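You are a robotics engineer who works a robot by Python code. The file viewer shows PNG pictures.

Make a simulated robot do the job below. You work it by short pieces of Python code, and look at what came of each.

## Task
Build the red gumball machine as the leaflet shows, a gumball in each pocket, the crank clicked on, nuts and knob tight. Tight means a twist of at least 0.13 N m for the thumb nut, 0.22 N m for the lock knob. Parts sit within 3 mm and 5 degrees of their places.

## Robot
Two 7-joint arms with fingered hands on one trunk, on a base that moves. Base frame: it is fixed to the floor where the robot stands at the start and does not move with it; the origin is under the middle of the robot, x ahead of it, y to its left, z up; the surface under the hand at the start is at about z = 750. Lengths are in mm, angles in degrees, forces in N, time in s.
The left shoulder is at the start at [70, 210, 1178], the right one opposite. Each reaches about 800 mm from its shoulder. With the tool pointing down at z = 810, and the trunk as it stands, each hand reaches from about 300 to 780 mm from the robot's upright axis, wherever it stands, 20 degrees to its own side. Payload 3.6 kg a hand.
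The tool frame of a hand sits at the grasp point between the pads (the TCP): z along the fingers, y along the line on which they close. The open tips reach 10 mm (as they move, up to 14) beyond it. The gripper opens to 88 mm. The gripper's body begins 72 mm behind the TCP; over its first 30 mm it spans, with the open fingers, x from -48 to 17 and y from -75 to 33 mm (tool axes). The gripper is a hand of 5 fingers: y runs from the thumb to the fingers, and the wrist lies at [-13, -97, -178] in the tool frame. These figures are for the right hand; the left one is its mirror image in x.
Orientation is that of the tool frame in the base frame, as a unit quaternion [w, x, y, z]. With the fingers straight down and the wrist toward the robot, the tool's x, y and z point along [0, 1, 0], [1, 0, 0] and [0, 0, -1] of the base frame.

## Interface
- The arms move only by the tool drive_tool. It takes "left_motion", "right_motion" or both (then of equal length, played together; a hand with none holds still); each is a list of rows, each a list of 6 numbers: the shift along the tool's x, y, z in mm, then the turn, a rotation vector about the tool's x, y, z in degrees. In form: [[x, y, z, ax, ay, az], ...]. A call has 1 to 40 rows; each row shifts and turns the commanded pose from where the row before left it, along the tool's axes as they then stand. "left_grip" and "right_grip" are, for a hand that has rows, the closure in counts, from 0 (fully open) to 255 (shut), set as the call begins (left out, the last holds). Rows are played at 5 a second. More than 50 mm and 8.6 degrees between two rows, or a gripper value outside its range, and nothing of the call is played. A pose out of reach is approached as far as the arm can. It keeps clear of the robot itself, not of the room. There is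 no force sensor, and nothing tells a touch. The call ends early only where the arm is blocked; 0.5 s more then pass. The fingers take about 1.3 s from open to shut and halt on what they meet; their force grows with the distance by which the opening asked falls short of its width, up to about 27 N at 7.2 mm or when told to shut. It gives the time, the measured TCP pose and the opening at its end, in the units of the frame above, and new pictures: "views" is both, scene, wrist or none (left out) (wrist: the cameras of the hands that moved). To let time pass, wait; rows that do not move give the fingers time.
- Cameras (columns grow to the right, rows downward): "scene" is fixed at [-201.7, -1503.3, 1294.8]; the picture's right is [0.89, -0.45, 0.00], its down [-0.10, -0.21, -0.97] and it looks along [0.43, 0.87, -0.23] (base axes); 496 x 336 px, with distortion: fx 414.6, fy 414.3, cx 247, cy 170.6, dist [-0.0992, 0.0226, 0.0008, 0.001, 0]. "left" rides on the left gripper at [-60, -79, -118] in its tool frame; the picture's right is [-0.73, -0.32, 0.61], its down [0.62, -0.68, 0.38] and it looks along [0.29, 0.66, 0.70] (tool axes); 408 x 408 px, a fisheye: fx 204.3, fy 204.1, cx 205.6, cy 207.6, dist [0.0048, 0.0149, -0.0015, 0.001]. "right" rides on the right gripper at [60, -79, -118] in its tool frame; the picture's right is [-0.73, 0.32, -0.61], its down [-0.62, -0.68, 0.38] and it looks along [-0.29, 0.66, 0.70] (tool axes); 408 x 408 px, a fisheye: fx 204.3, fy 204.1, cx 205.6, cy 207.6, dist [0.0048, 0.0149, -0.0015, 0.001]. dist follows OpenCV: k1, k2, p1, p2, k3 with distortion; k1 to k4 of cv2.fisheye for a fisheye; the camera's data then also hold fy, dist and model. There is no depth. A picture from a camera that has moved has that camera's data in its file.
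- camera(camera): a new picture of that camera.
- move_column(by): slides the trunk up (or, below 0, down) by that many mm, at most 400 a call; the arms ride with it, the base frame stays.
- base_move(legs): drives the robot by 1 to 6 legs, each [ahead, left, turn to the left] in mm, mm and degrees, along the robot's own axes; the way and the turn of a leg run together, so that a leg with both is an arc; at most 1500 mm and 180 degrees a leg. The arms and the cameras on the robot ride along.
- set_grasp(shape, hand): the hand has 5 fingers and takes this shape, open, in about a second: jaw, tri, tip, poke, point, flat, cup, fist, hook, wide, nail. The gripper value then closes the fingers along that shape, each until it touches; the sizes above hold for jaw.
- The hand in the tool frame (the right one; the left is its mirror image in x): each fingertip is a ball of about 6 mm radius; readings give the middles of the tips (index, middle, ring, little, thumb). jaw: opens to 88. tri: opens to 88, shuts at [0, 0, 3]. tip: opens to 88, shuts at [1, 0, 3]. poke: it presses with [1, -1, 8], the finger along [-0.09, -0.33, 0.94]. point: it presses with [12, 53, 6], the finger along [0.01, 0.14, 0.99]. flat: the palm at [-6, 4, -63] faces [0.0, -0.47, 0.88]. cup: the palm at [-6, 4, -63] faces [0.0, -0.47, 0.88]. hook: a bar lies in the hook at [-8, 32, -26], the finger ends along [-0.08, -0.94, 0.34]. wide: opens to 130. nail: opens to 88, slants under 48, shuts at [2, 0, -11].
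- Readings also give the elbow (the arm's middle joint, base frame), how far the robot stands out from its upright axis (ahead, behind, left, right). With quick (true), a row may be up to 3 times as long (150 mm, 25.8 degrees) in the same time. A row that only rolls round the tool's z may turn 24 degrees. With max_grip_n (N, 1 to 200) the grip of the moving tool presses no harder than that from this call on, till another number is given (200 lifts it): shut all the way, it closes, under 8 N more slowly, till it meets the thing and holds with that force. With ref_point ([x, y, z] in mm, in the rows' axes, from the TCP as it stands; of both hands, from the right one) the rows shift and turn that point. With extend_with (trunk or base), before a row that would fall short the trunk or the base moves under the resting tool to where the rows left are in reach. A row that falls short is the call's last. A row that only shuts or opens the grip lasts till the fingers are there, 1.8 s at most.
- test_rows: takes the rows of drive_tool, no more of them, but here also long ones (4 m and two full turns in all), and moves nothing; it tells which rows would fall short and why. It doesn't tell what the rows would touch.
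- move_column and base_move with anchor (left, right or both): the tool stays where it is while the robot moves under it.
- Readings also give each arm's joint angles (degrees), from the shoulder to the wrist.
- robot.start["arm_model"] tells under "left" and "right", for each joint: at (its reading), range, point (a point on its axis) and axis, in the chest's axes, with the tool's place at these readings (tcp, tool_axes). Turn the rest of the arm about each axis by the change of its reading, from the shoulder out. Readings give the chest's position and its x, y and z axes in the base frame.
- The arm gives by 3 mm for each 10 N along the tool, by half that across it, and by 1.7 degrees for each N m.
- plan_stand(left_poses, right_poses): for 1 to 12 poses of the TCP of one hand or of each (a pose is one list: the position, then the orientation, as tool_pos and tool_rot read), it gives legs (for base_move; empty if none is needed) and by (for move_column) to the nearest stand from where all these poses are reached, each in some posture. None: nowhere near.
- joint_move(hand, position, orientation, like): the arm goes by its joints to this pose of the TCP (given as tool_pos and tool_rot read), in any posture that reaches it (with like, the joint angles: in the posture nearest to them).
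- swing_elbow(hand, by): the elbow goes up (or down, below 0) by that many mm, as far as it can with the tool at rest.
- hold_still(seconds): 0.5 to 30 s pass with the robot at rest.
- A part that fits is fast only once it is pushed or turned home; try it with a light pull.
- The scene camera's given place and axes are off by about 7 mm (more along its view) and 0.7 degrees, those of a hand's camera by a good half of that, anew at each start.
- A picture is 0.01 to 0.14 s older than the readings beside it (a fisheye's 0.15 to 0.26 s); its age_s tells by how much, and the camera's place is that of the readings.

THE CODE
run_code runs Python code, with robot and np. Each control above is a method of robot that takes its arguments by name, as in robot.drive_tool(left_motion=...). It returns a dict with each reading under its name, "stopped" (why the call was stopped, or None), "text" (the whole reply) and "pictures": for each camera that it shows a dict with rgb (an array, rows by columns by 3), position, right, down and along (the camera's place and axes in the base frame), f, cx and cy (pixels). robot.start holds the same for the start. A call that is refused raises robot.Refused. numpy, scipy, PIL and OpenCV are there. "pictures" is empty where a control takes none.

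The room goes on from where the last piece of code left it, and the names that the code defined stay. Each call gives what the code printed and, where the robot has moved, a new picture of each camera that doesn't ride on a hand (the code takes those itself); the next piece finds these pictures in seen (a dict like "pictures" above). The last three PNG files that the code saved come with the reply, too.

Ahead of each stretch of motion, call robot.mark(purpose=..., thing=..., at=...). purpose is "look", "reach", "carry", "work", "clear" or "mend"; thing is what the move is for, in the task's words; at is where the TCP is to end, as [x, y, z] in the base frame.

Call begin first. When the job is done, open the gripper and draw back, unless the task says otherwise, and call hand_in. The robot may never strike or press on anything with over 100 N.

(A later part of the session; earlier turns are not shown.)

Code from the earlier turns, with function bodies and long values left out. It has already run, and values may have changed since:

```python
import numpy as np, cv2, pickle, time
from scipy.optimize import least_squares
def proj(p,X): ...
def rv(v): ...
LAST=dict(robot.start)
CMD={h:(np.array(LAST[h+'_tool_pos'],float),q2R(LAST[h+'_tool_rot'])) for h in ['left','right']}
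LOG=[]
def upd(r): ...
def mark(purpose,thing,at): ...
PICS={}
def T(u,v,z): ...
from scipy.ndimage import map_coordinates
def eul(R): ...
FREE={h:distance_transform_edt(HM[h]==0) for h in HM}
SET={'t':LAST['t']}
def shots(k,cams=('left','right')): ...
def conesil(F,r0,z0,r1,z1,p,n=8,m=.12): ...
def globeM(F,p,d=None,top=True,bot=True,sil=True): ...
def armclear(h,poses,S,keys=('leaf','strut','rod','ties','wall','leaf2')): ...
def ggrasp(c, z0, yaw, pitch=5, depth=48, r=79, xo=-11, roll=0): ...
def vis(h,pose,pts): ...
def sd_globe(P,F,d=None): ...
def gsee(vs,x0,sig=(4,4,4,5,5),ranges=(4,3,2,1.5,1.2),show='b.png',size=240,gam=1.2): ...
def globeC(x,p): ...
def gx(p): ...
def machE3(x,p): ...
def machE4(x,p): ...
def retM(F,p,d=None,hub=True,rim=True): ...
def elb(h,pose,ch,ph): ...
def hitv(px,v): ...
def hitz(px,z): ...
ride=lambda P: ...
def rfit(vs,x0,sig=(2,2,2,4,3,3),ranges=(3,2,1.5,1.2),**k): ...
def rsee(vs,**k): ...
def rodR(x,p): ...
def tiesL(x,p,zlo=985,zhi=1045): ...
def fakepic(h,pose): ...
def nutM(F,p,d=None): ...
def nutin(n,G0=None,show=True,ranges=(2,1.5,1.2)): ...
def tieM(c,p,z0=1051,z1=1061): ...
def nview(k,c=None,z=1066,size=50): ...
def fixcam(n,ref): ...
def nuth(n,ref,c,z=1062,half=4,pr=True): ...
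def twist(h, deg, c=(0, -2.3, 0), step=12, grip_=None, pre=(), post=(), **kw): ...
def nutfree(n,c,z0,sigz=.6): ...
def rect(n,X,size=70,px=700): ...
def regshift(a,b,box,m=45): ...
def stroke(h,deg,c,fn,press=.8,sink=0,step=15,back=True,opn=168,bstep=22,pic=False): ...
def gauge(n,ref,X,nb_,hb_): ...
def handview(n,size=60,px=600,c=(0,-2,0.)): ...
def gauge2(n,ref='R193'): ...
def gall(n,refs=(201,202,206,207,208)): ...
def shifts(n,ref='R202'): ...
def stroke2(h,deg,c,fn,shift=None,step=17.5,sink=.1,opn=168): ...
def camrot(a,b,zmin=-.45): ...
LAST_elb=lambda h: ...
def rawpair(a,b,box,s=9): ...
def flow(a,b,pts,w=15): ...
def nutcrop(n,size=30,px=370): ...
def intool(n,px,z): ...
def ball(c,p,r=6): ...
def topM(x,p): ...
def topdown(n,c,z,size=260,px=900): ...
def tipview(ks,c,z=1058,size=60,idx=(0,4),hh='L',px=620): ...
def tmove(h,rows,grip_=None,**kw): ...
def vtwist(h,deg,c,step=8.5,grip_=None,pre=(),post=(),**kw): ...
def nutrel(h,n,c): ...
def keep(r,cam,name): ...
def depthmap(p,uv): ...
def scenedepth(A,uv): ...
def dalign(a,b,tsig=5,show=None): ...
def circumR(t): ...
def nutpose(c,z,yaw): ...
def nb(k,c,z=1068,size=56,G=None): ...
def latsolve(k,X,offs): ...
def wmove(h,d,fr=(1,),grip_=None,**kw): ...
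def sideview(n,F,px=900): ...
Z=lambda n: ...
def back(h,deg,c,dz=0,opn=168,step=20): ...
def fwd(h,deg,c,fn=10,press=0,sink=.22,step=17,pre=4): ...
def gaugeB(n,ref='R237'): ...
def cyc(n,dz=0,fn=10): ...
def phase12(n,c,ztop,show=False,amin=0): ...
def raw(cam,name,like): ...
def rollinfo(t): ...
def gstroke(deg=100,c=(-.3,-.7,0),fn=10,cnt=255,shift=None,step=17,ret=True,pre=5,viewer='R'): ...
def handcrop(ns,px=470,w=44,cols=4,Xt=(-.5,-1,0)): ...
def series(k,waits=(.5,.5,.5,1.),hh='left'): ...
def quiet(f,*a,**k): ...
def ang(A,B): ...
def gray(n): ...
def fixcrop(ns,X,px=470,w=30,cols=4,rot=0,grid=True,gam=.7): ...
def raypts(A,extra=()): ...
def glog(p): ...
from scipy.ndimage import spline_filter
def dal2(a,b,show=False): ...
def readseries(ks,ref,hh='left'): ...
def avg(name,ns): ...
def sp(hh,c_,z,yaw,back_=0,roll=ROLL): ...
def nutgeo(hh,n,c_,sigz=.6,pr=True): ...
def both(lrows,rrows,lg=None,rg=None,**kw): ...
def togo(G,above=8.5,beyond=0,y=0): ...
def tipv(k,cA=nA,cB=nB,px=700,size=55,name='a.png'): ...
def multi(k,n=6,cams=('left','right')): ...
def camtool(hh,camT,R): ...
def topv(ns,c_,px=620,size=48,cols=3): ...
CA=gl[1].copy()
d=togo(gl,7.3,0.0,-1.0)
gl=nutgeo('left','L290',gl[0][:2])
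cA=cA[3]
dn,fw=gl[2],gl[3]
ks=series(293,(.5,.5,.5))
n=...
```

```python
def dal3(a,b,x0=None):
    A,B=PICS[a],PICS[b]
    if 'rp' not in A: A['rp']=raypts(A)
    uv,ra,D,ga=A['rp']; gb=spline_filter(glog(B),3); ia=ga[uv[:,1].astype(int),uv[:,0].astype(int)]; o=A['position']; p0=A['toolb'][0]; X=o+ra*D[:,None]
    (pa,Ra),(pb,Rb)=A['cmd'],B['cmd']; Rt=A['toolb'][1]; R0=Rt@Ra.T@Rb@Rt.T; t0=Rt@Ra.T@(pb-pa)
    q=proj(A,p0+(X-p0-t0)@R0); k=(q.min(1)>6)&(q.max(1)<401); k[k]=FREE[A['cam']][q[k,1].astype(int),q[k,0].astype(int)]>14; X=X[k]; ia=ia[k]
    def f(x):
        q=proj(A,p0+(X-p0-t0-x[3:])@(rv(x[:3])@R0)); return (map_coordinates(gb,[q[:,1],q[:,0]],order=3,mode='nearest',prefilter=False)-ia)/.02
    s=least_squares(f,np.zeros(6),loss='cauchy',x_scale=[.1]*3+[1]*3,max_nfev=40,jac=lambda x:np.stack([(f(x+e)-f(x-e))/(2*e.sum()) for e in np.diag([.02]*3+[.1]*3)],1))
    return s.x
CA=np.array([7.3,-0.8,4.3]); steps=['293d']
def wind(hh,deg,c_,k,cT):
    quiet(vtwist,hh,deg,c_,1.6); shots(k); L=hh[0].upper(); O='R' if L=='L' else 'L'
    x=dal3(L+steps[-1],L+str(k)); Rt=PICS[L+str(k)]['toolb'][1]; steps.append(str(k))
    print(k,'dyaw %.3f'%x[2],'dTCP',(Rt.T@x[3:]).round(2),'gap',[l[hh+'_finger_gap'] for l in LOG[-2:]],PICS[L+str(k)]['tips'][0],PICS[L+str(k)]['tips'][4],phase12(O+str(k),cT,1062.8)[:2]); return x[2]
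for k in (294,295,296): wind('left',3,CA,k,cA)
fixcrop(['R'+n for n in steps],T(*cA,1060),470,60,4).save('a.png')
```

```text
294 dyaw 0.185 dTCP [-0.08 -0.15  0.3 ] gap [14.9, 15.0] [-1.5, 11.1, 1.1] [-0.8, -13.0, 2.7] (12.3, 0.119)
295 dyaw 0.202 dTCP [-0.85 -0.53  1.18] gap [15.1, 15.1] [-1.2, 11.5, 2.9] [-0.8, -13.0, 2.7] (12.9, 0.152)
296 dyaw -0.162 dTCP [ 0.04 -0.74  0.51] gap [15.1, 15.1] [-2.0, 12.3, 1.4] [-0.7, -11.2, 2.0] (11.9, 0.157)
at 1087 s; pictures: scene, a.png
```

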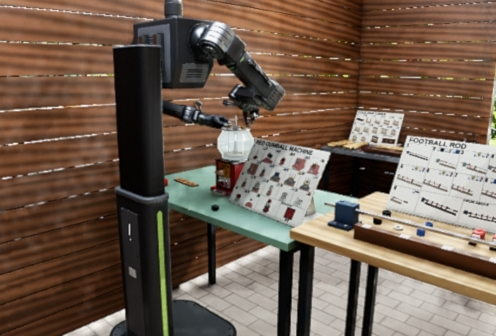

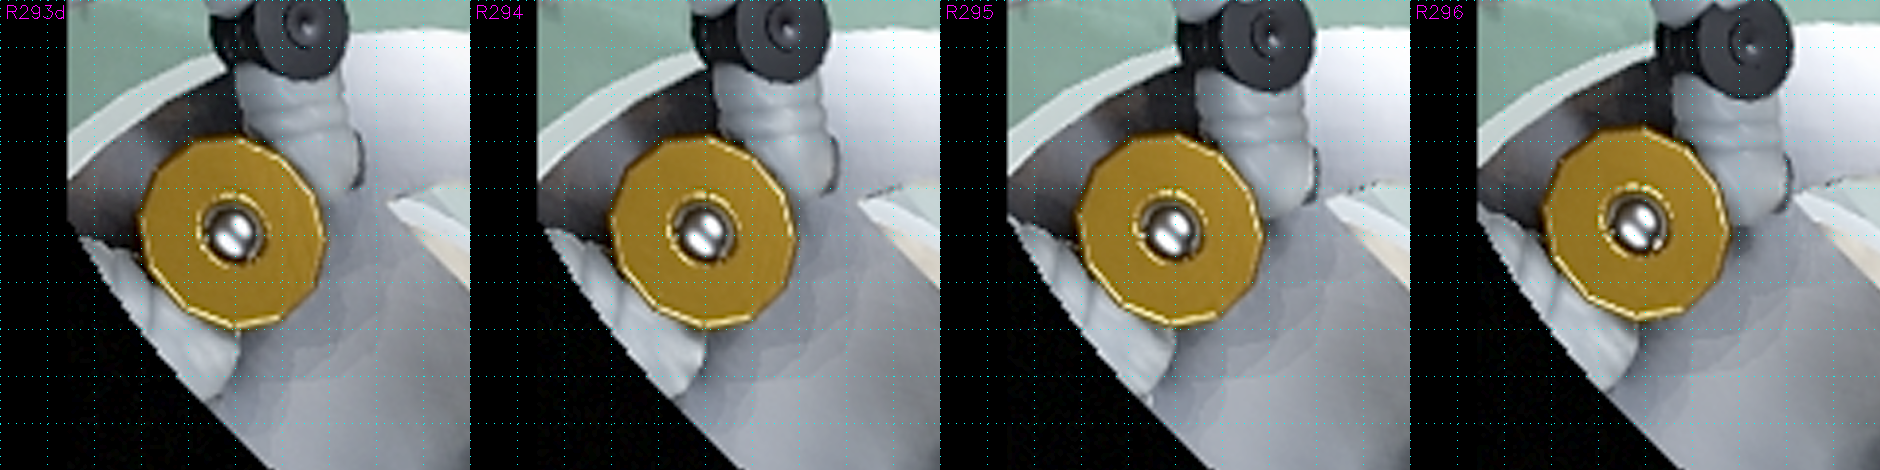

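```python
tmove('left',Z(1),170); shots(297); readseries(['296'],'297')
fin=dal2('L297','L296')[0][2]; y0=0.038; inc=np.array([.185,.202,-.162]); pb=(y0+inc.sum()-fin)/3; print('bias',pb,'torque',(y0+np.cumsum(inc-pb))/1.7)
print('open pair',dal3('L290','L297')[2],dal3('L297','L290')[2],'direct',[dal3('L297','L%d'%k)[2].round(3) for k in (294,295,296)],[dal3('L290','L%d'%k)[2].round(3) for k in (294,295,296)])
print(phase12('R297',cA,1062.8),phase12('R290',cA,1062.8))
```

```text
left eul [  1.3 -72.    0.2] err tool [ 0.3 -0.9 -0.2] rot [-0.12 -0.07  0.03] gap 29.0 t 1088.8 [ 10.  56. -46. 104. -23.  12. 145.] 
   tips [[0.2, 20.8, 3.3], [8.1, -3.0, -40.3], [0.7, -22.5, 2.1]]
296 t -1.0 yaw 0.035(0.002) other 0.006 -> 0.017 Nm rot tool [-0.03 -0.01] TCP [-0.71 -0.47  1.82] other [-0.48 -0.53  0.72] | nut [-5.8  0.3] R 12.6 V 59 thumb -24
bias 0.07611498557567349 torque [0.086 0.16  0.02 ]
open pair 0.22191273984963145 -0.24240671867607524 direct [np.float64(-0.009), np.float64(0.197), np.float64(0.035)] [np.float64(0.236), np.float64(0.444), np.float64(0.259)]
(12.5, 0.118, 0.076, array([627.3,  34.5])) (13.4, 0.144, 0.076, array([627.5,  34.1]))
at 1089 s; pictures: scene
```

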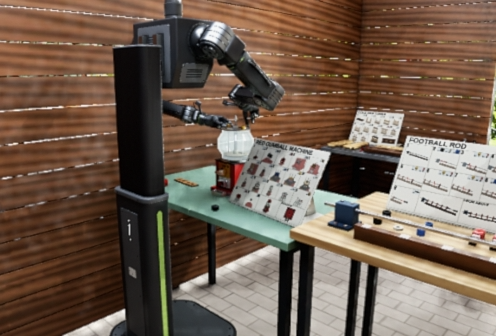

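```python
gl=nutgeo('left','L297',gl[0][:2]); gl0=nutgeo('left','L290',gl[0][:2]); d=togo(gl,7.4,0.9,-0.8); print(d)
tmove('left',[[*d,0,0,0]]+Z(6),214,max_grip_n=7); tmove('left',Z(5),225,max_grip_n=13.5); shots(298); print([l['left_finger_gap'] for l in LOG[-3:]])
topv(['R297','R298'],cA,900,54,2).save('a.png'); x=dal3('L297','L298'); print(x[2],PICS['L298']['toolb'][1].T@x[3:])
```

```text
L297 nut [ 629.6   34.1 1049.3] in tool [ 6.4 -0.8  5.1] tips above base 7.3, axis beyond tips 0.0, y -0.8
L290 nut [ 629.8   33.8 1049.4] in tool [ 7.  -2.   3.8] tips above base 7.5, axis beyond tips -1.4, y -2.0
[ 0.127 -0.02  -0.873]
left eul [  1.3 -72.    0.2] err tool [-0.5 -1.4 -0. ] rot [-0.12 -0.07  0.03] gap 7.1 t 1091.9 [ 10.  56. -46. 104. -23.  12. 145.] 
   tips [[0.2, 10.3, 4.0], [7.3, -3.4, -39.9], [-0.2, -12.8, 3.9]]
left eul [  1.3 -72.    0.2] err tool [-0.4 -1.7 -0. ] rot [-0.12 -0.07  0.03] gap 9.1 t 1093.7 [ 10.  56. -46. 104. -23.  12. 145.] 
   tips [[0.2, 12.5, 4.3], [6.9, -2.6, -39.3], [-0.2, -12.8, 3.9]]
[7.1, 9.1, 9.1]
-0.05658944425740472 [-0.29  -0.283 -0.254]
at 1094 s; pictures: scene, a.png
```

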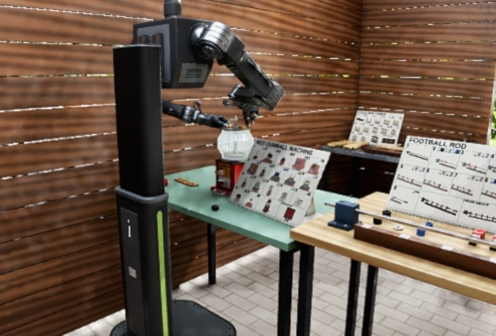

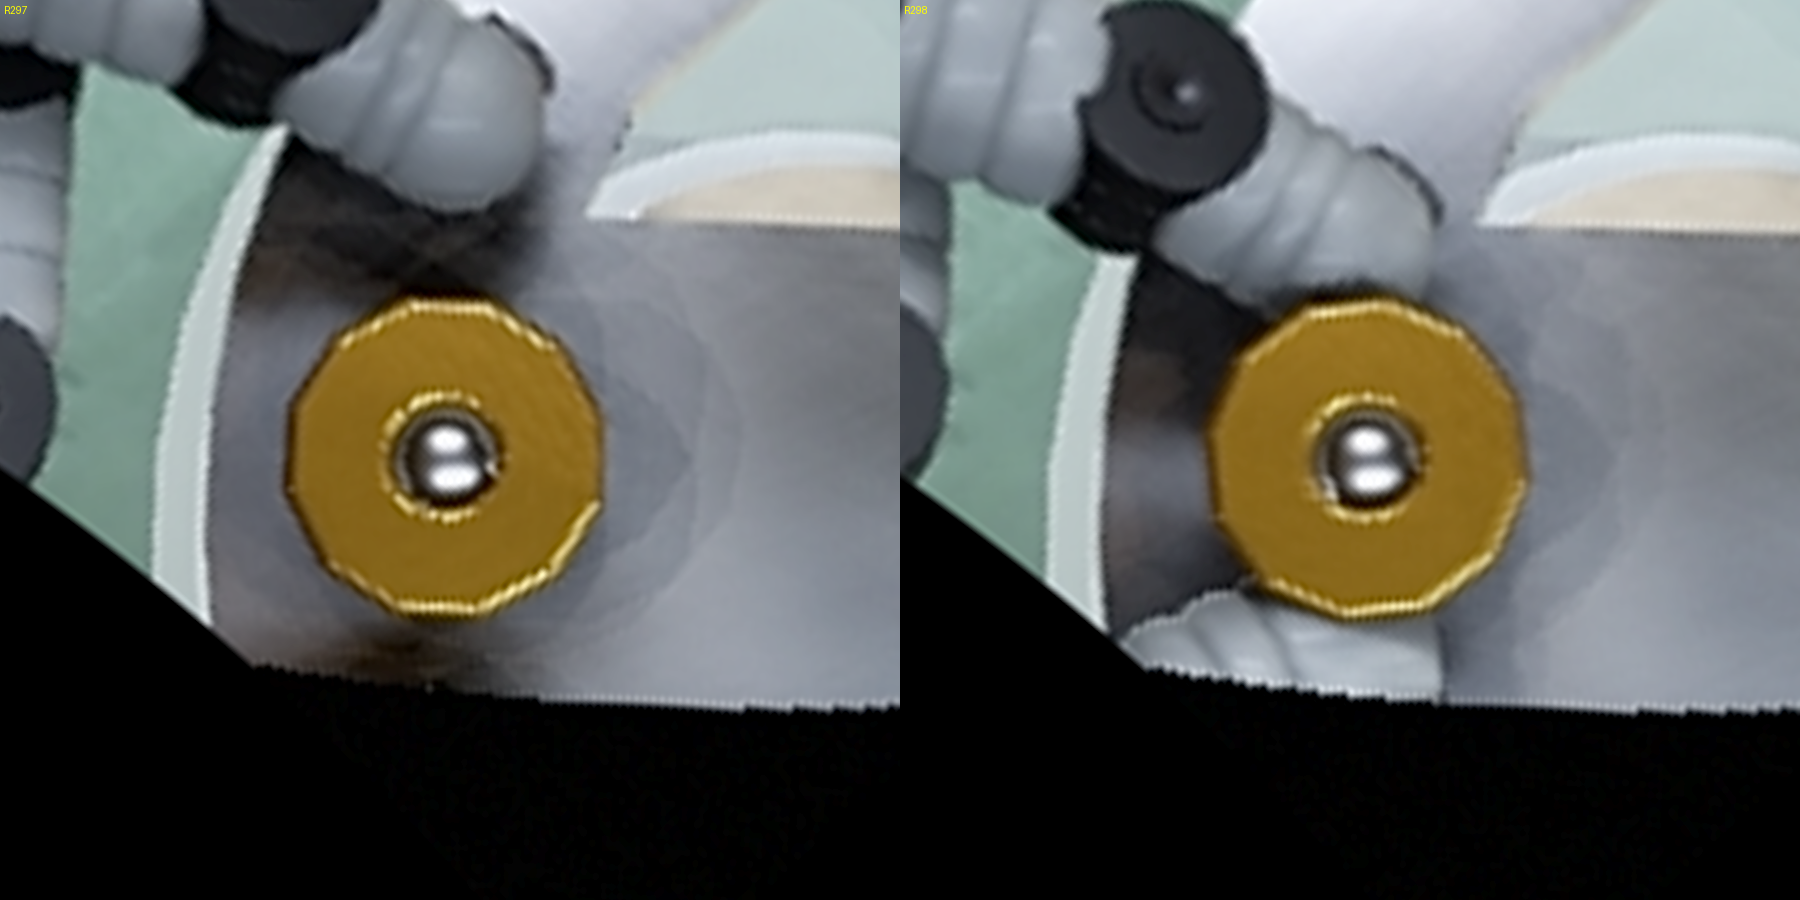

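```python
for n in ['R286','R287','R288a','R288b','R288c','R289','R290','R291','R293d','R295','R296','R297','R298']: print(n,phase12(n,cA,1062.8))
fixcrop(['R286','R289','R290','R297','R298','R288c'],T(618,15,1055),620,105,3).save('a.png')
fixcrop(['L297','L298'],T(627,-5,1055),900,70,2).save('b.png')
```

```text
R286 (10.6, 0.14, 0.072, array([627.3,  33. ]))
R287 (10.1, 0.11, 0.085, array([627.3,  32.8]))
R288a (11.7, 0.18, 0.191, array([627.3,  34.7]))
R288b (11.5, 0.171, 0.201, array([627.3,  36. ]))
R288c (17.8, 0.149, 0.181, array([628. ,  35.6]))
R289 (11.6, 0.129, 0.079, array([627.9,  34.3]))
R290 (13.4, 0.144, 0.076, array([627.5,  34.1]))
R291 (12.6, 0.125, 0.068, array([627.9,  34.2]))
R293d (12.7, 0.118, 0.064, array([627.8,  34.4]))
R295 (12.9, 0.152, 0.086, array([628. ,  33.6]))
R296 (11.9, 0.157, 0.085, array([628. ,  34.2]))
R297 (12.5, 0.118, 0.076, array([627.3,  34.5]))
R298 (21.6, 0.108, 0.06, array([627.3,  33. ]))
at 1094 s; pictures: a.png, b.png
```

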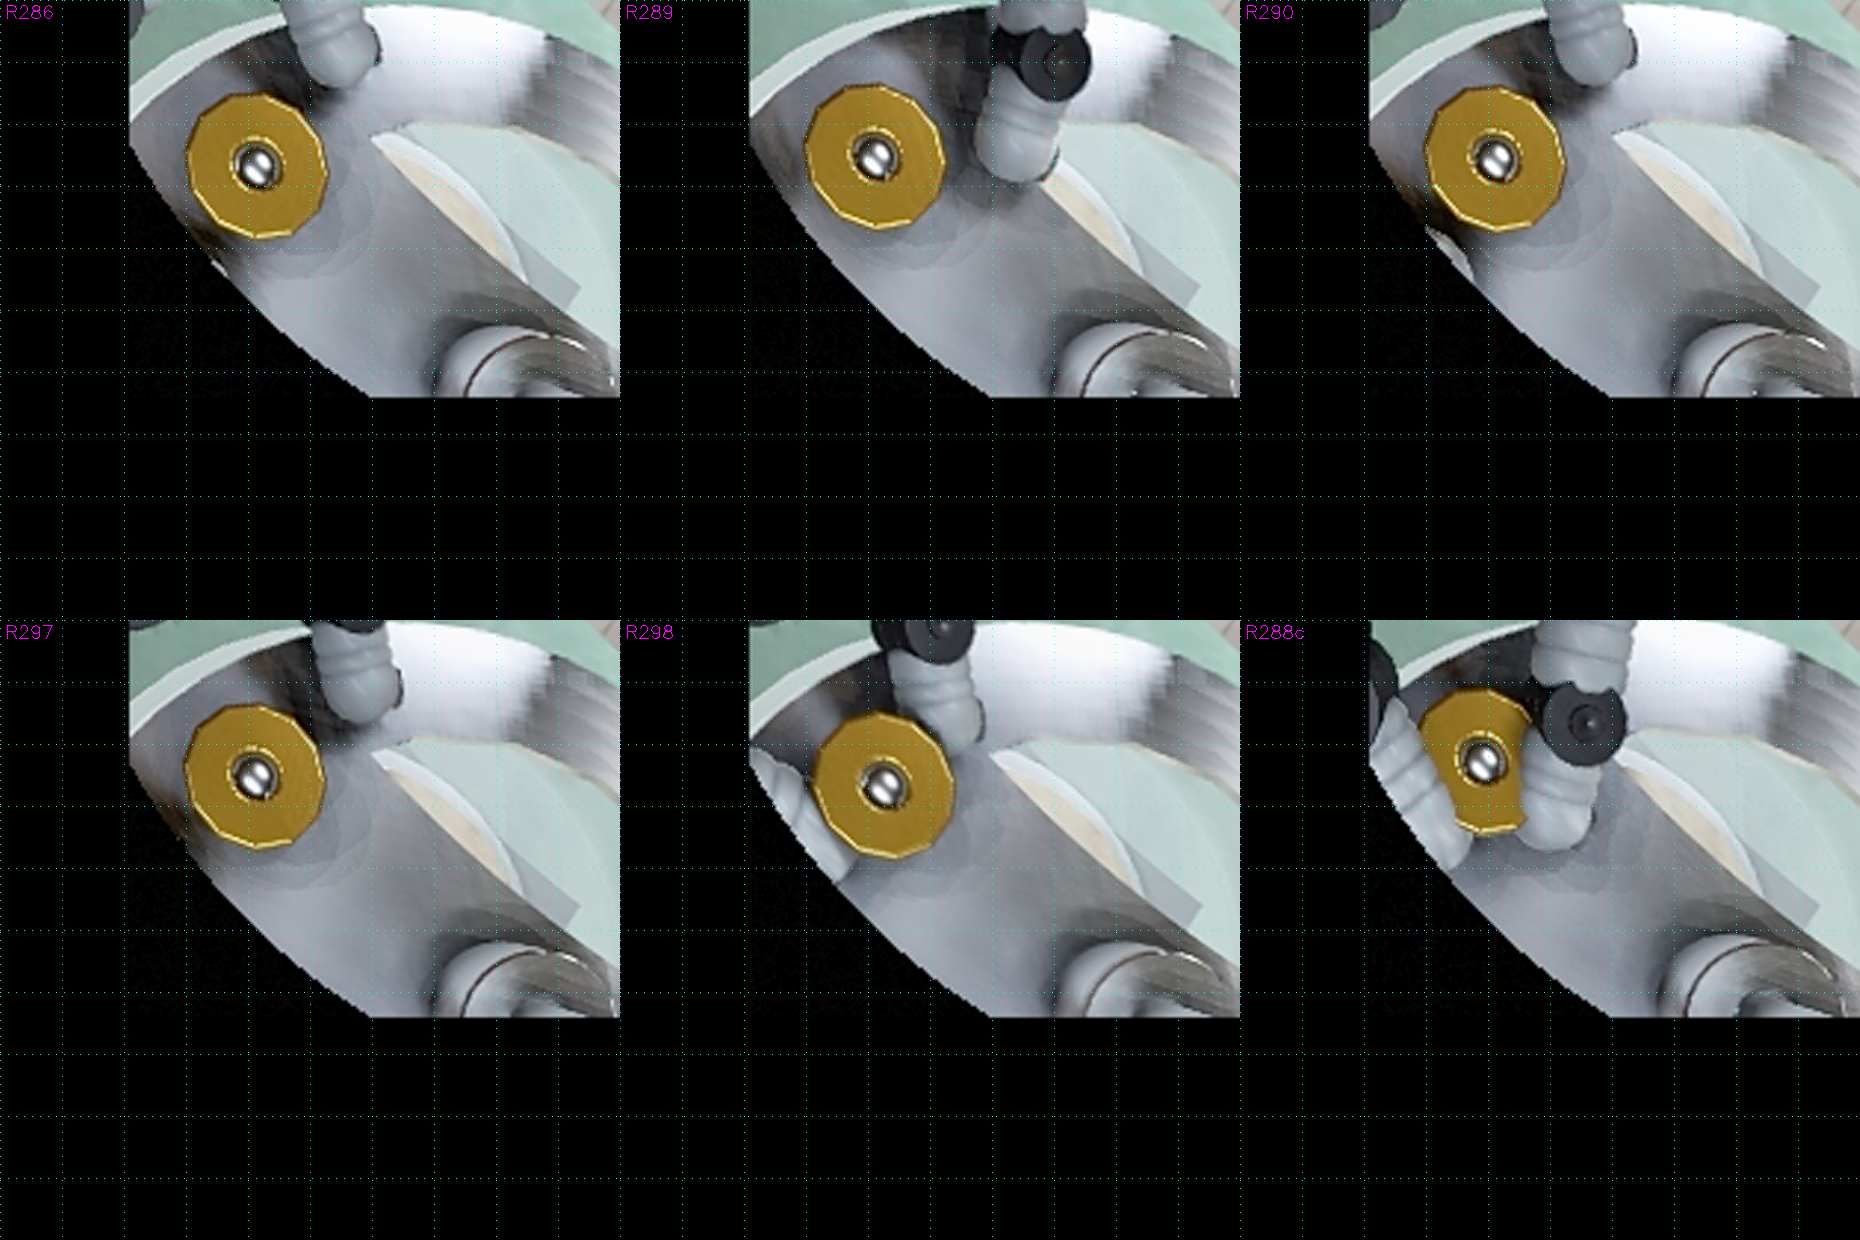

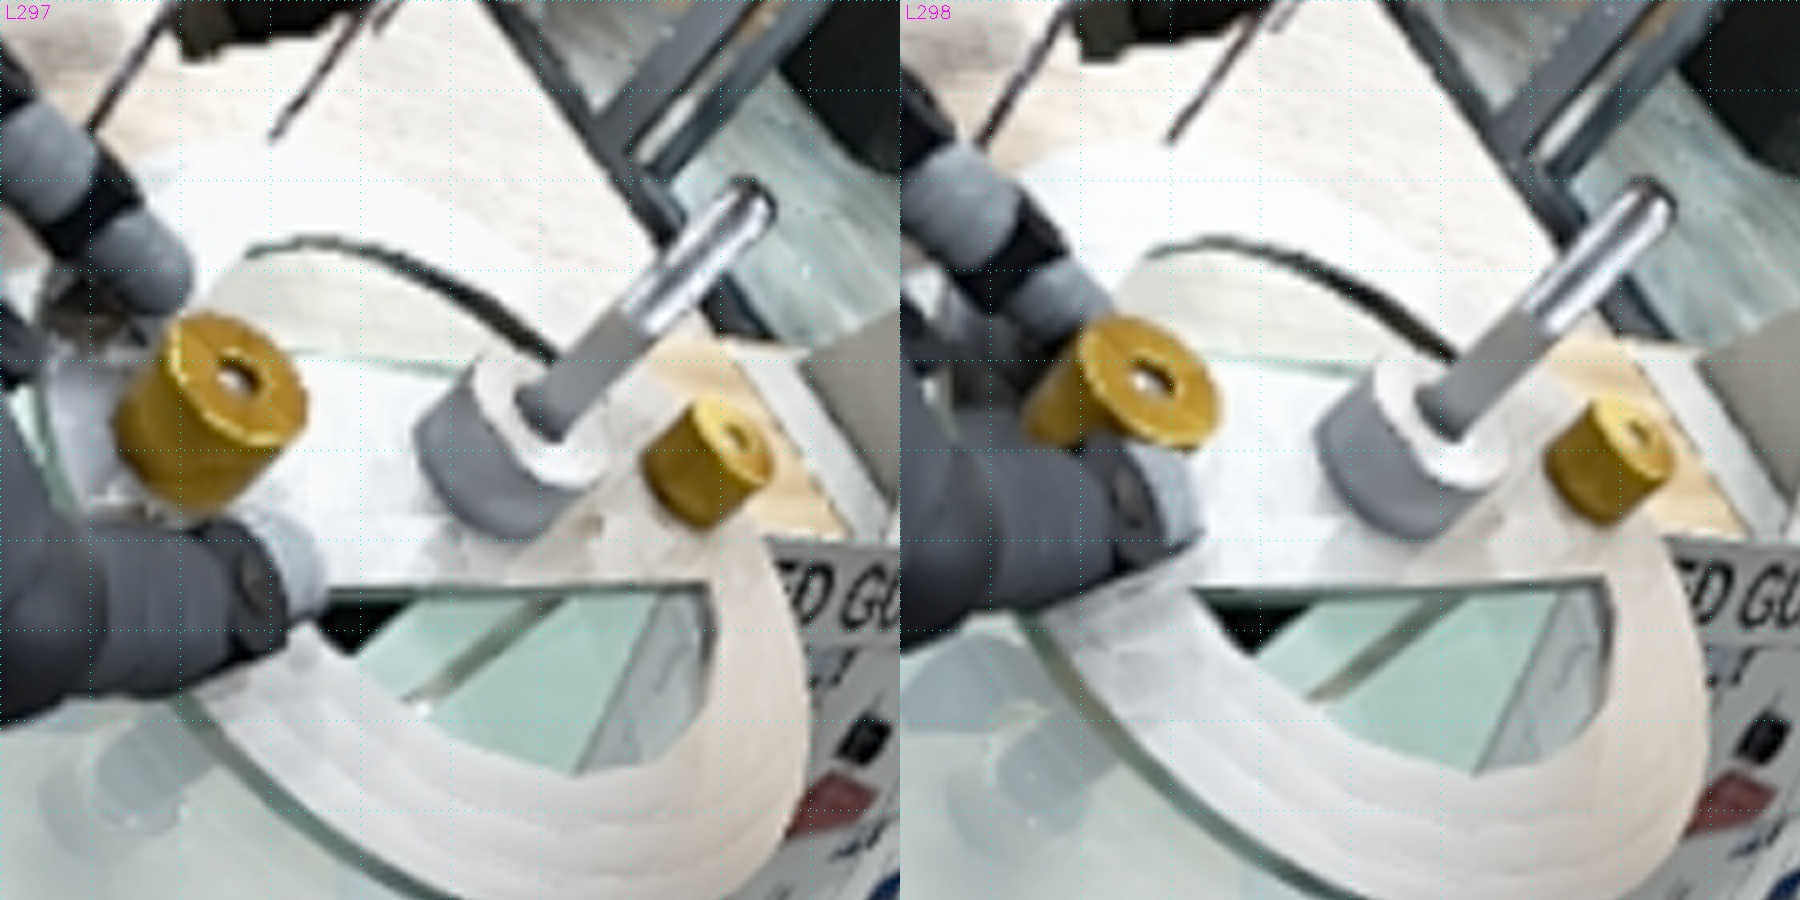

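```python
steps=['298']; cA=np.array([627.3,33.]); CA=np.array([7.0,-0.6,5.3])
for k in (299,300,301): wind('left',3,CA,k,cA)
fixcrop(['R'+n for n in steps],T(*cA,1060),470,60,4).save('a.png')
```

```text
299 dyaw 0.225 dTCP [-0.09  0.14  0.74] gap [9.2, 11.1] [0.0, 12.4, 2.9] [-0.3, -12.3, 2.7] (26.4, 0.134)
300 dyaw -0.212 dTCP [ 0.35 -1.01 -0.35] gap [11.1, 8.1] [-0.7, 9.8, 3.8] [-0.2, -11.2, 2.2] (24.7, 0.142)
301 dyaw 0.102 dTCP [ 0.77 -0.05 -3.27] gap [9.9, 9.8] [0.4, 10.0, 3.7] [-0.4, -11.8, 1.9] (27.5, 0.125)
at 1103 s; pictures: scene, a.png
```

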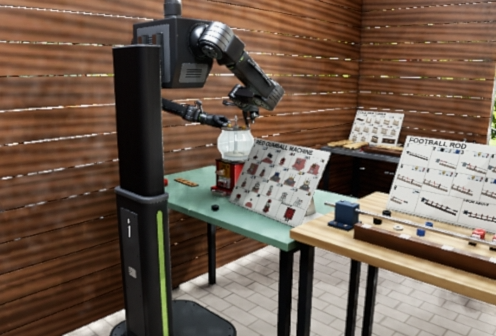

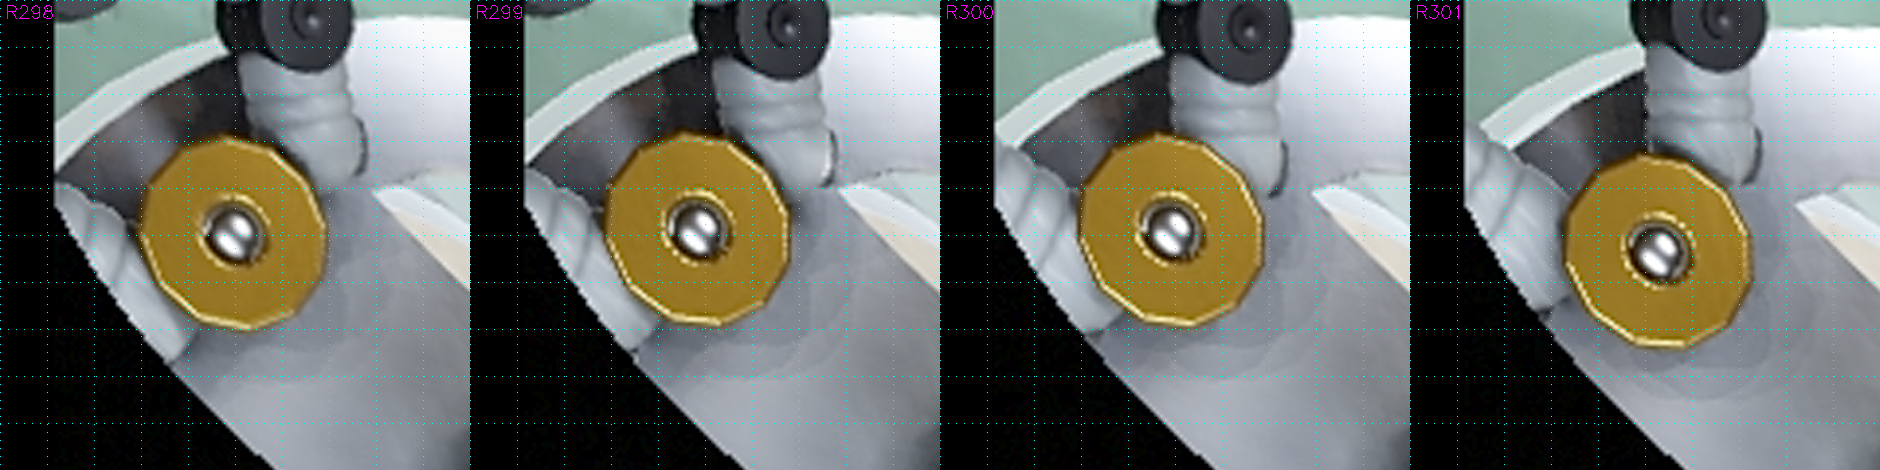

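```python
tmove('left',Z(1),170); ks=series(302,(.5,1.)); readseries(['301'],ks[-1])
for n in ks: print(n,phase12('R'+n,cA,1062.8))
fixcrop(['R297','R301']+['R'+n for n in ks],T(618,15,1055),620,105,3).save('a.png')
print([(round(l['t'],1),l['left_finger_gap']) for l in LOG[-16:]])
```

```text
left eul [ -8.1 -71.9  -0.1] err tool [-0.4 -0.8 -0. ] rot [-0.11  0.06  0.15] gap 29.8 t 1106.0 [ 17.  56. -51.  98. -28.  24. 150.] 
   tips [[0.2, 20.7, 3.2], [7.4, -4.0, -39.8], [0.5, -20.3, 1.5]]
301 t -1.0 yaw 0.020(0.003) other 0.006 -> 0.008 Nm rot tool [ 0.05 -0.28] TCP [ 0.82 -0.18 -4.42] other [ 0.44 -0.09 -0.43] | nut [-4.6 -0.7] R 11.9 V 59 thumb -21
302a (28.7, 0.122, 0.053, array([626.9,  32.7]))
302b (28.4, 0.115, 0.059, array([627.2,  32.7]))
302c (28.7, 0.119, 0.068, array([626.6,  31.5]))
[(1086.7, 15.1), (1087.2, 15.1), (1088.8, 29.0), (1089.3, 28.8), (1091.9, 7.1), (1093.7, 9.1), (1094.2, 9.1), (1096.4, 9.2), (1096.9, 11.1), (1098.1, 11.1), (1098.6, 8.1), (1101.9, 9.9), (1102.5, 9.8), (1106.0, 29.8), (1106.5, 29.9), (1107.5, 29.9)]
at 1108 s; pictures: scene, a.png
```

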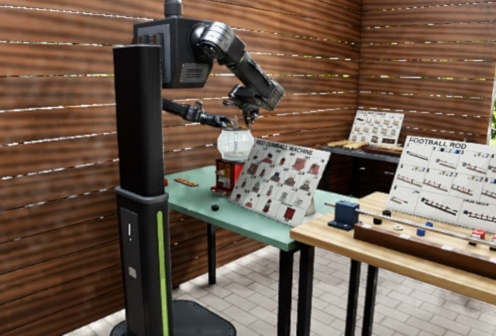

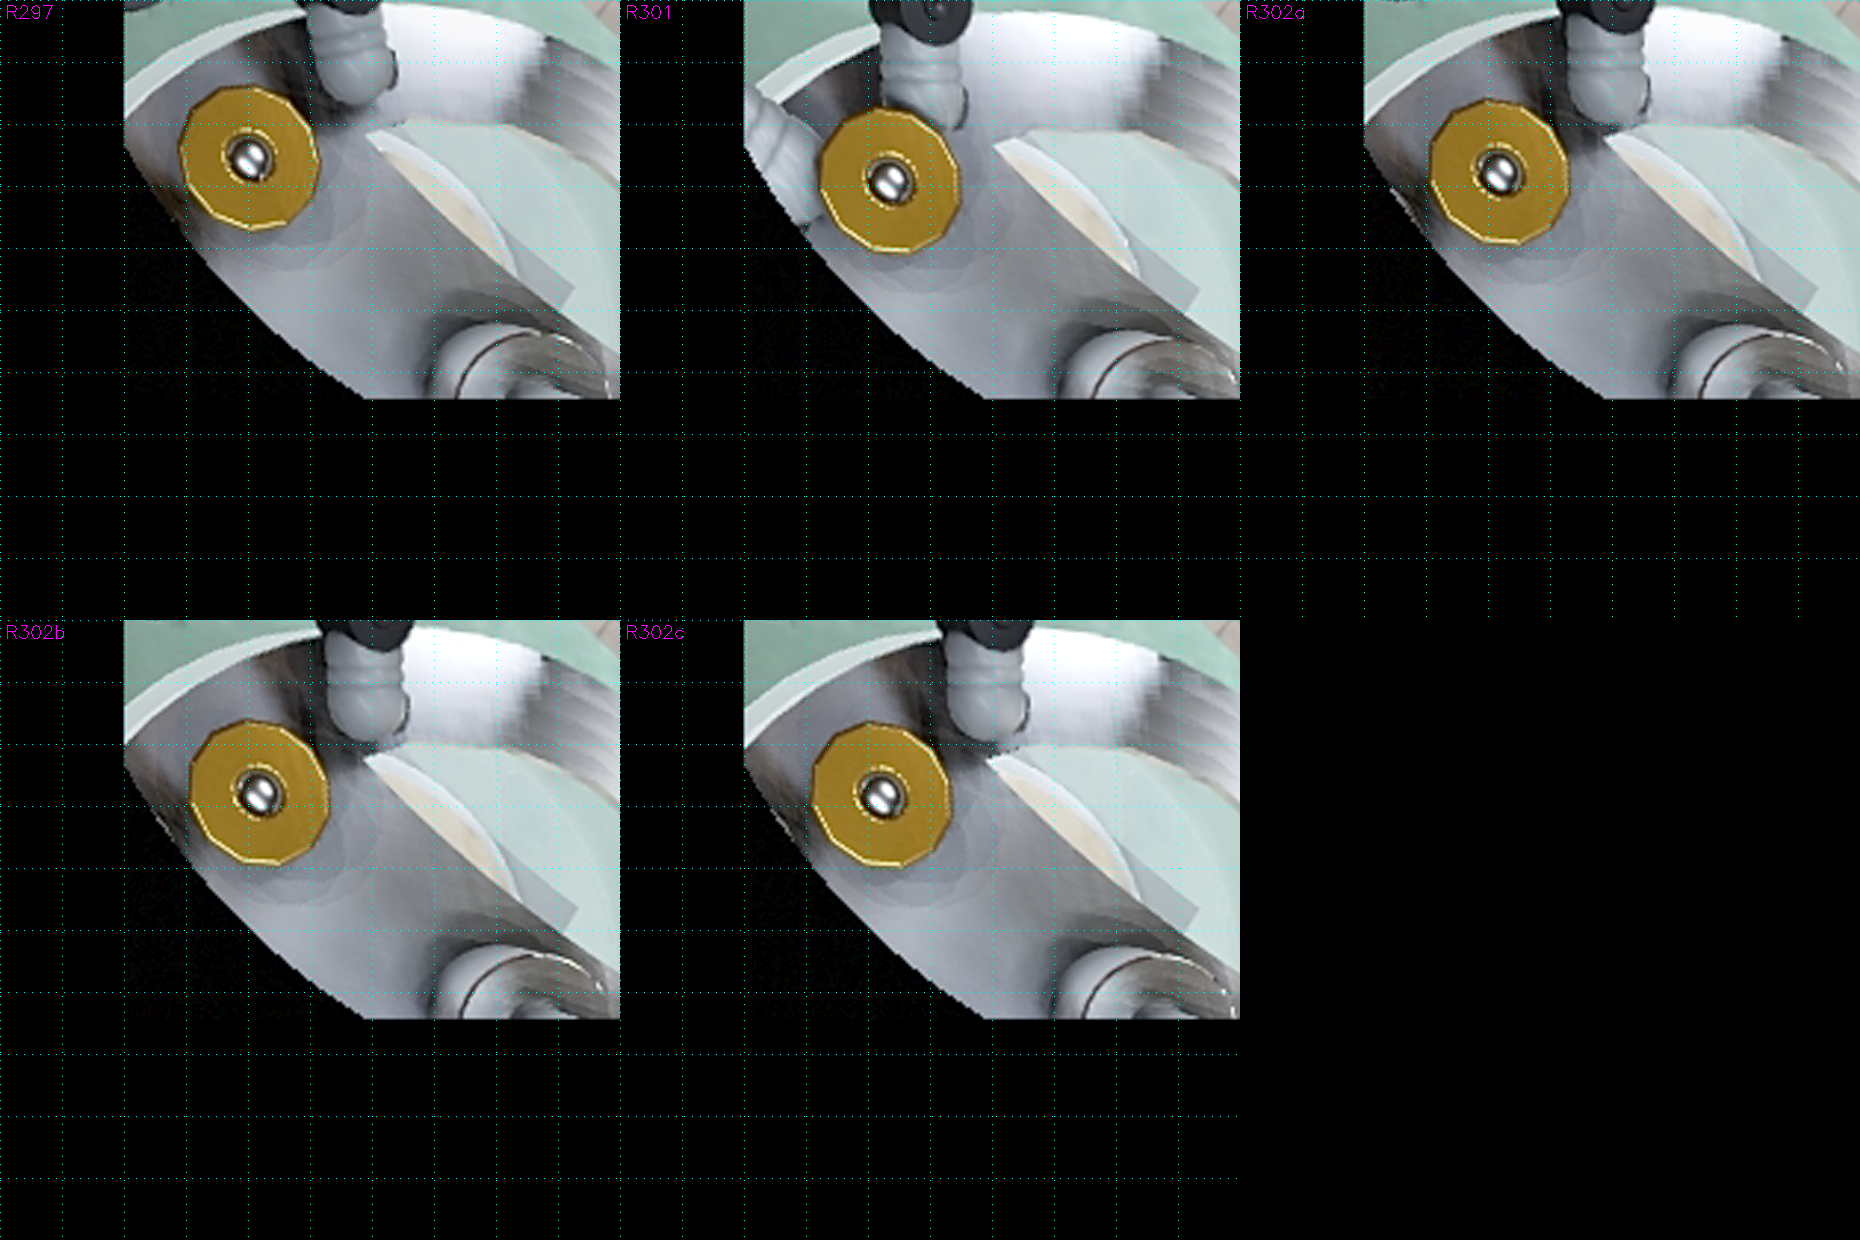

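```python
gl=nutgeo('left','L302c',gl[0][:2]); d=togo(gl,7.4,0.5,-0.8); print(d)
def calm(hh,n=2,tol=.35):
    g=[LAST[hh+'_finger_gap']]
    for i in range(n): upd(robot.hold_still(seconds=.5)); g.append(LAST[hh+'_finger_gap'])
    SET['t']=LAST['t']; print('   gaps',g,np.array(LAST[hh+'_fingertips'])[[0,4]].tolist()); return abs(g[-1]-g[-2])<tol
mark('mend','thumb nut',CMD['left'][0])
tmove('left',[[*d,0,0,0]]+Z(2),192,max_grip_n=3); shots(303); gl=nutgeo('left','L303',gl[0][:2])
tmove('left',Z(5),213,max_grip_n=3); ok=calm('left')
shots(304); cA=phase12('R304',cA,1062.8); print(cA); cA=cA[3]; readseries(['304'],'303'); topv(['R303','R304'],cA,900,54,2).save('a.png')
```

```text
L302c nut [ 629.1   31.5 1049.5] in tool [ 5.7 -0.8  8. ] tips above base 7.5, axis beyond tips 3.0, y -0.8
[-0.718 -0.042  2.411]
left eul [ -8.1 -71.9  -0.1] err tool [-0.2 -0.7  0.4] rot [-0.11  0.06  0.15] gap 23.1 t 1108.7 [ 17.  56. -51.  98. -28.  24. 150.] 
   tips [[-0.7, 15.3, 2.6], [7.1, -2.2, -39.2], [-0.1, -17.5, 1.9]]
L303 nut [ 629.1   31.5 1049.4] in tool [ 6.2 -1.   5.9] tips above base 7.4, axis beyond tips 0.8, y -1.0
left eul [ -8.1 -71.9  -0.1] err tool [-0.3 -0.9  0.4] rot [-0.11  0.06  0.15] gap 19.5 t 1111.0 [ 17.  56. -51.  98. -28.  24. 150.] 
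   tips [[0.7, 13.0, 1.5], [6.6, -2.9, -45.0], [0.2, -14.4, 2.0]]
   gaps [19.5, 19.5, 19.5] [[0.7, 13.0, 1.5], [0.2, -14.4, 2.0]]
(27.4, 0.119, 0.049, array([626.6,  31.5]))
304 t -1.0 yaw -0.005(0.002) other -0.000 -> -0.003 Nm rot tool [0.01 0.  ] TCP [-0.08 -0.25  0.03] other [-0.06 -0.02  0.02] | nut [-11.3  -0.5] R 18.0 V 70 thumb -40
at 1112 s; pictures: scene, a.png
```

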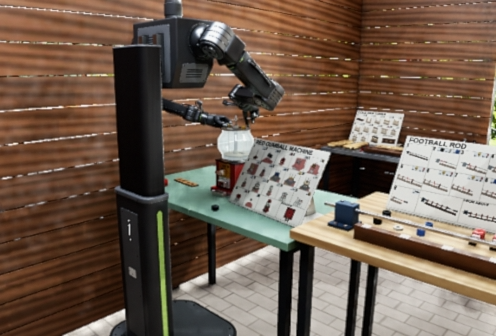

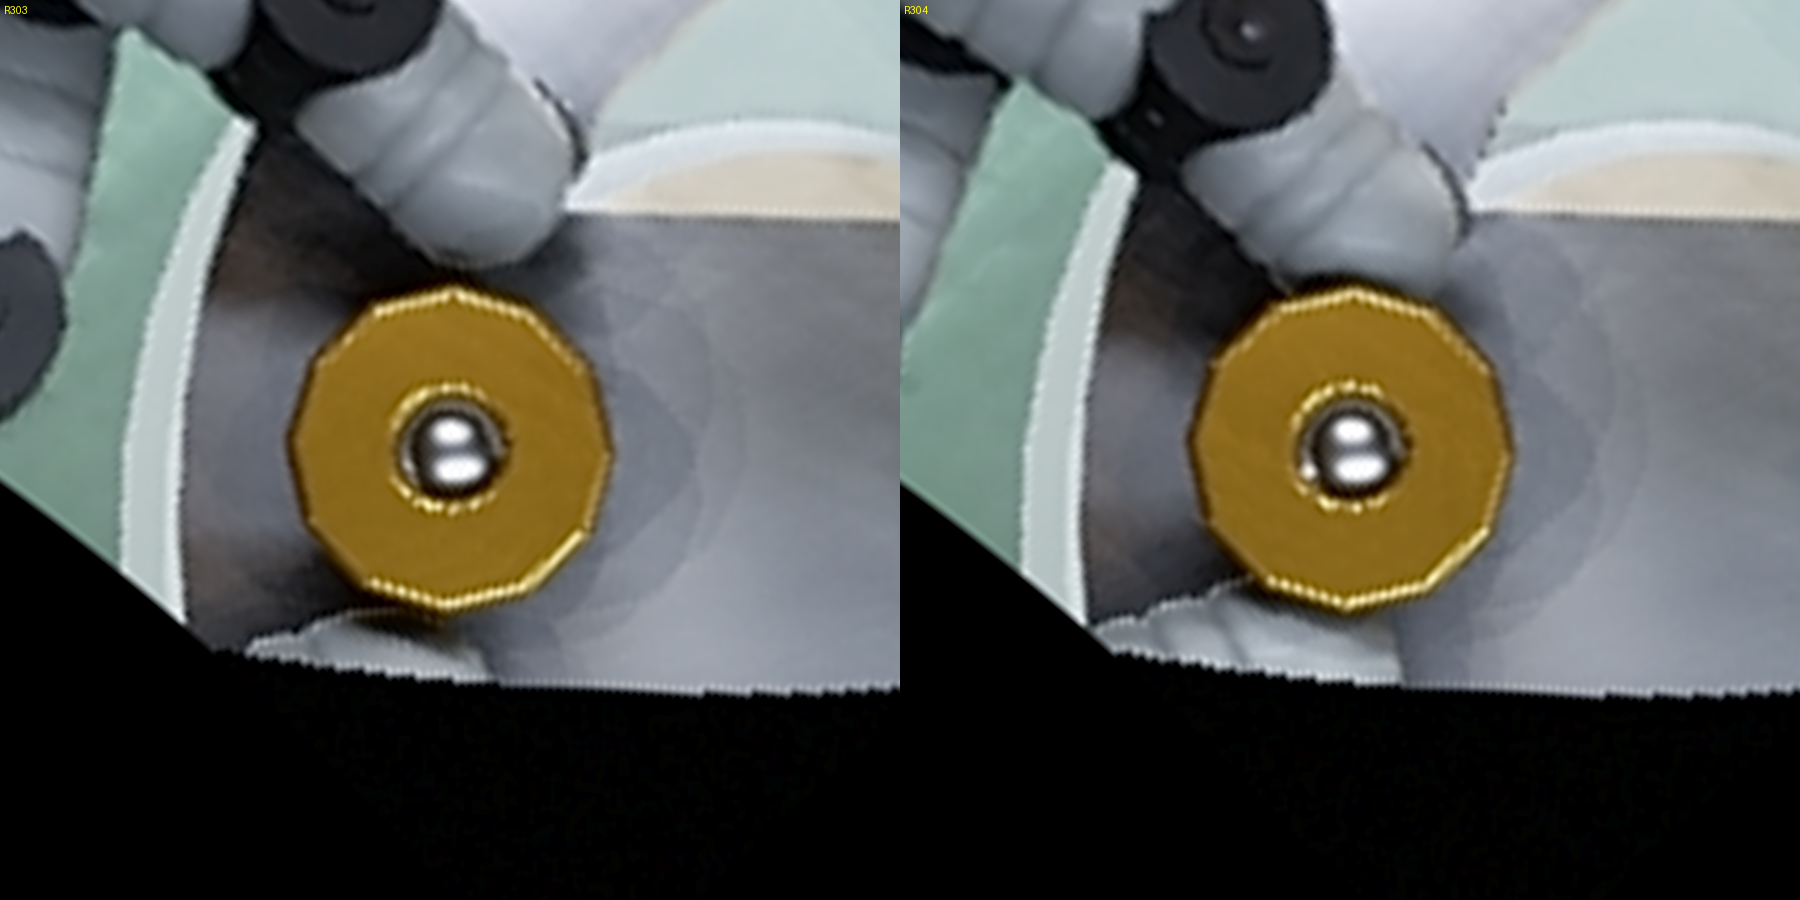

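```python
mark('work','thumb nut',CMD['left'][0])
tmove('left',Z(2),225,max_grip_n=7.5); ok=calm('left',1,.6) or calm('left',1,.6)
if ok: tmove('left',Z(2),max_grip_n=12); ok=calm('left',1,.6) or calm('left',1,.6)
done=[]
if ok:
    shots(305); done=['305']; CA=np.array([6.4,-1.0,5.4])
    for k in range(306,310):
        g0=LAST['left_finger_gap']; quiet(vtwist,'left',3,CA,1.6); g1=LAST['left_finger_gap']; shots(k); g2=LAST['left_finger_gap']; done.append(str(k)); print(k,g0,g1,g2,LAST['t'])
        if abs(g2-g1)>.9 or g2<11.5: ok=False; break
if not ok: tmove('left',Z(1),190); shots(310)
def report(hh,ks,cT,ref=None):
    L=hh[0].upper(); O='R' if L=='L' else 'L'
    for a,b in zip(ks[:-1],ks[1:]):
        x=dal3(L+a,L+b); print(b,'dyaw %.3f'%x[2],'dTCP',(PICS[L+b]['toolb'][1].T@x[3:]).round(2),PICS[L+b]['tips'][0],PICS[L+b]['tips'][4],phase12(O+b,cT,1062.8))
report('left',['303']+done+([] if ok else ['310']),cA)
if done: fixcrop(['R'+n for n in done],T(*cA,1060),375,60,5).save('a.png')
```

```text
left eul [ -8.1 -71.9  -0.1] err tool [-0.2 -1.   0.4] rot [-0.11  0.06  0.15] gap 17.7 t 1112.9 [ 17.  56. -51.  98. -28.  24. 150.] 
   tips [[0.2, 12.6, 2.2], [6.6, -2.4, -49.3], [0.4, -13.2, 2.1]]
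   gaps [17.7, 17.7] [[0.2, 12.6, 2.2], [0.4, -13.2, 2.1]]
left eul [ -8.1 -71.9  -0.1] err tool [-0.2 -1.   0.3] rot [-0.11  0.06  0.15] gap 16.1 t 1114.1 [ 17.  56. -51.  98. -28.  24. 150.] 
   tips [[-1.1, 11.0, 1.5], [6.6, -2.4, -49.3], [0.4, -13.2, 2.1]]
   gaps [16.1, 15.8] [[0.2, 10.3, 3.3], [-0.4, -13.8, 1.4]]
306 15.8 15.8 15.8 1116.1
307 15.8 15.7 15.7 1117.8
308 15.7 15.8 15.8 1119.2
309 15.8 15.7 15.7 1120.5
305 dyaw -0.015 dTCP [-0.03 -0.52 -0.05] [0.2, 10.3, 3.3] [-0.4, -13.8, 1.4] (27.4, 0.154, 0.067, array([626.6,  31.4]))
306 dyaw 0.305 dTCP [ 0.11 -0.21  0.53] [0.2, 10.3, 3.3] [-1.2, -13.3, 2.0] (27.4, 0.141, 0.055, array([626.9,  31.6]))
307 dyaw -0.062 dTCP [-0.35 -0.2  -0.19] [0.3, 10.6, 2.7] [-1.2, -13.3, 2.0] (27.5, 0.131, 0.057, array([627. ,  31.6]))
308 dyaw 0.177 dTCP [-0.2  -0.23 -0.34] [0.9, 11.4, 1.8] [-1.0, -14.4, 2.6] (26.5, 0.143, 0.07, array([627. ,  31.5]))
309 dyaw -0.034 dTCP [-0.03  0.12 -0.72] [-0.9, 11.8, 2.1] [-1.0, -14.4, 2.6] (28.6, 0.091, 0.064, array([627. ,  31.6]))
at 1121 s; pictures: scene, a.png
```

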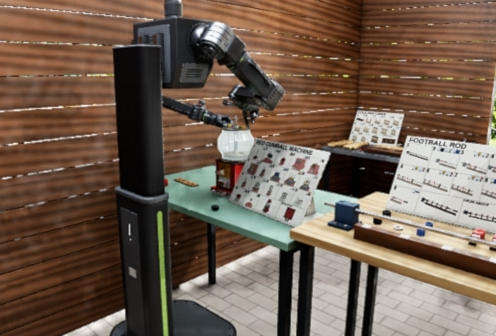

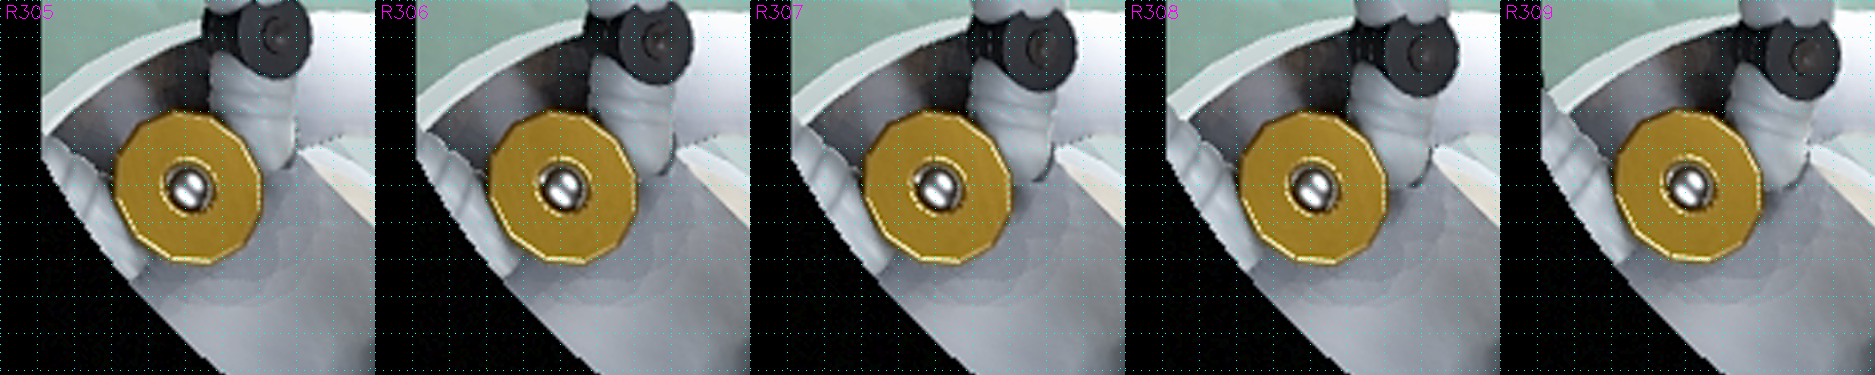

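```python
tmove('left',Z(1),190); shots(310); readseries(['309'],'310'); print(phase12('R310',cA,1062.8))
print([dal3('L303','L%d'%k)[2].round(3) for k in (305,306,307,308,309,310)])
for k in (303,305,306,307,308,309,310): print(k,np.round(PICS['L%d'%k]['q'],1),eul(PICS['L%d'%k]['tool'][1]).round(2))
```

```text
left eul [-19.2 -72.    0.8] err tool [ 0.8 -0.8  0.2] rot [-0.09 -0.03 -0.13] gap 20.1 t 1121.4 [ 27.  53. -57.  89. -31.  39. 153.] 
   tips [[-0.3, 14.3, 2.0], [6.6, -2.4, -49.3], [-0.8, -17.4, 3.3]]
309 t -1.0 yaw 0.142(0.003) other -0.002 -> 0.085 Nm rot tool [-0.13 -0.02] TCP [ 0.18 -0.14  0.11] other [ 0.08  0.05 -0.03] | nut [-8.5 -1.3] R 15.1 V 62 thumb -30
(28.5, 0.122, 0.05, array([626.9,  31.7]))
[np.float64(-0.015), np.float64(0.29), np.float64(0.223), np.float64(0.378), np.float64(0.369), np.float64(0.199)]
303 [ 17.2  55.6 -51.1  97.7 -27.8  23.6 150. ] [ -8.06 -71.9   -0.13]
305 [ 17.2  55.6 -51.1  97.7 -27.8  23.6 150. ] [ -8.06 -71.9   -0.13]
306 [ 19.3  55.2 -52.5  95.7 -28.4  27.2 150.5] [-10.94 -72.05  -0.1 ]
307 [ 22.2  54.8 -54.5  93.6 -29.5  30.8 152. ] [-12.88 -72.06   1.11]
308 [ 24.3  54.1 -55.6  91.5 -30.3  34.5 152.3] [-15.92 -71.92   0.8 ]
309 [ 26.5  53.1 -56.8  88.8 -31.1  38.7 152.7] [-19.09 -72.1    0.7 ]
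310 [ 26.6  53.1 -56.8  88.7 -31.1  38.9 152.7] [-19.15 -71.99   0.75]
at 1122 s; pictures: scene
```

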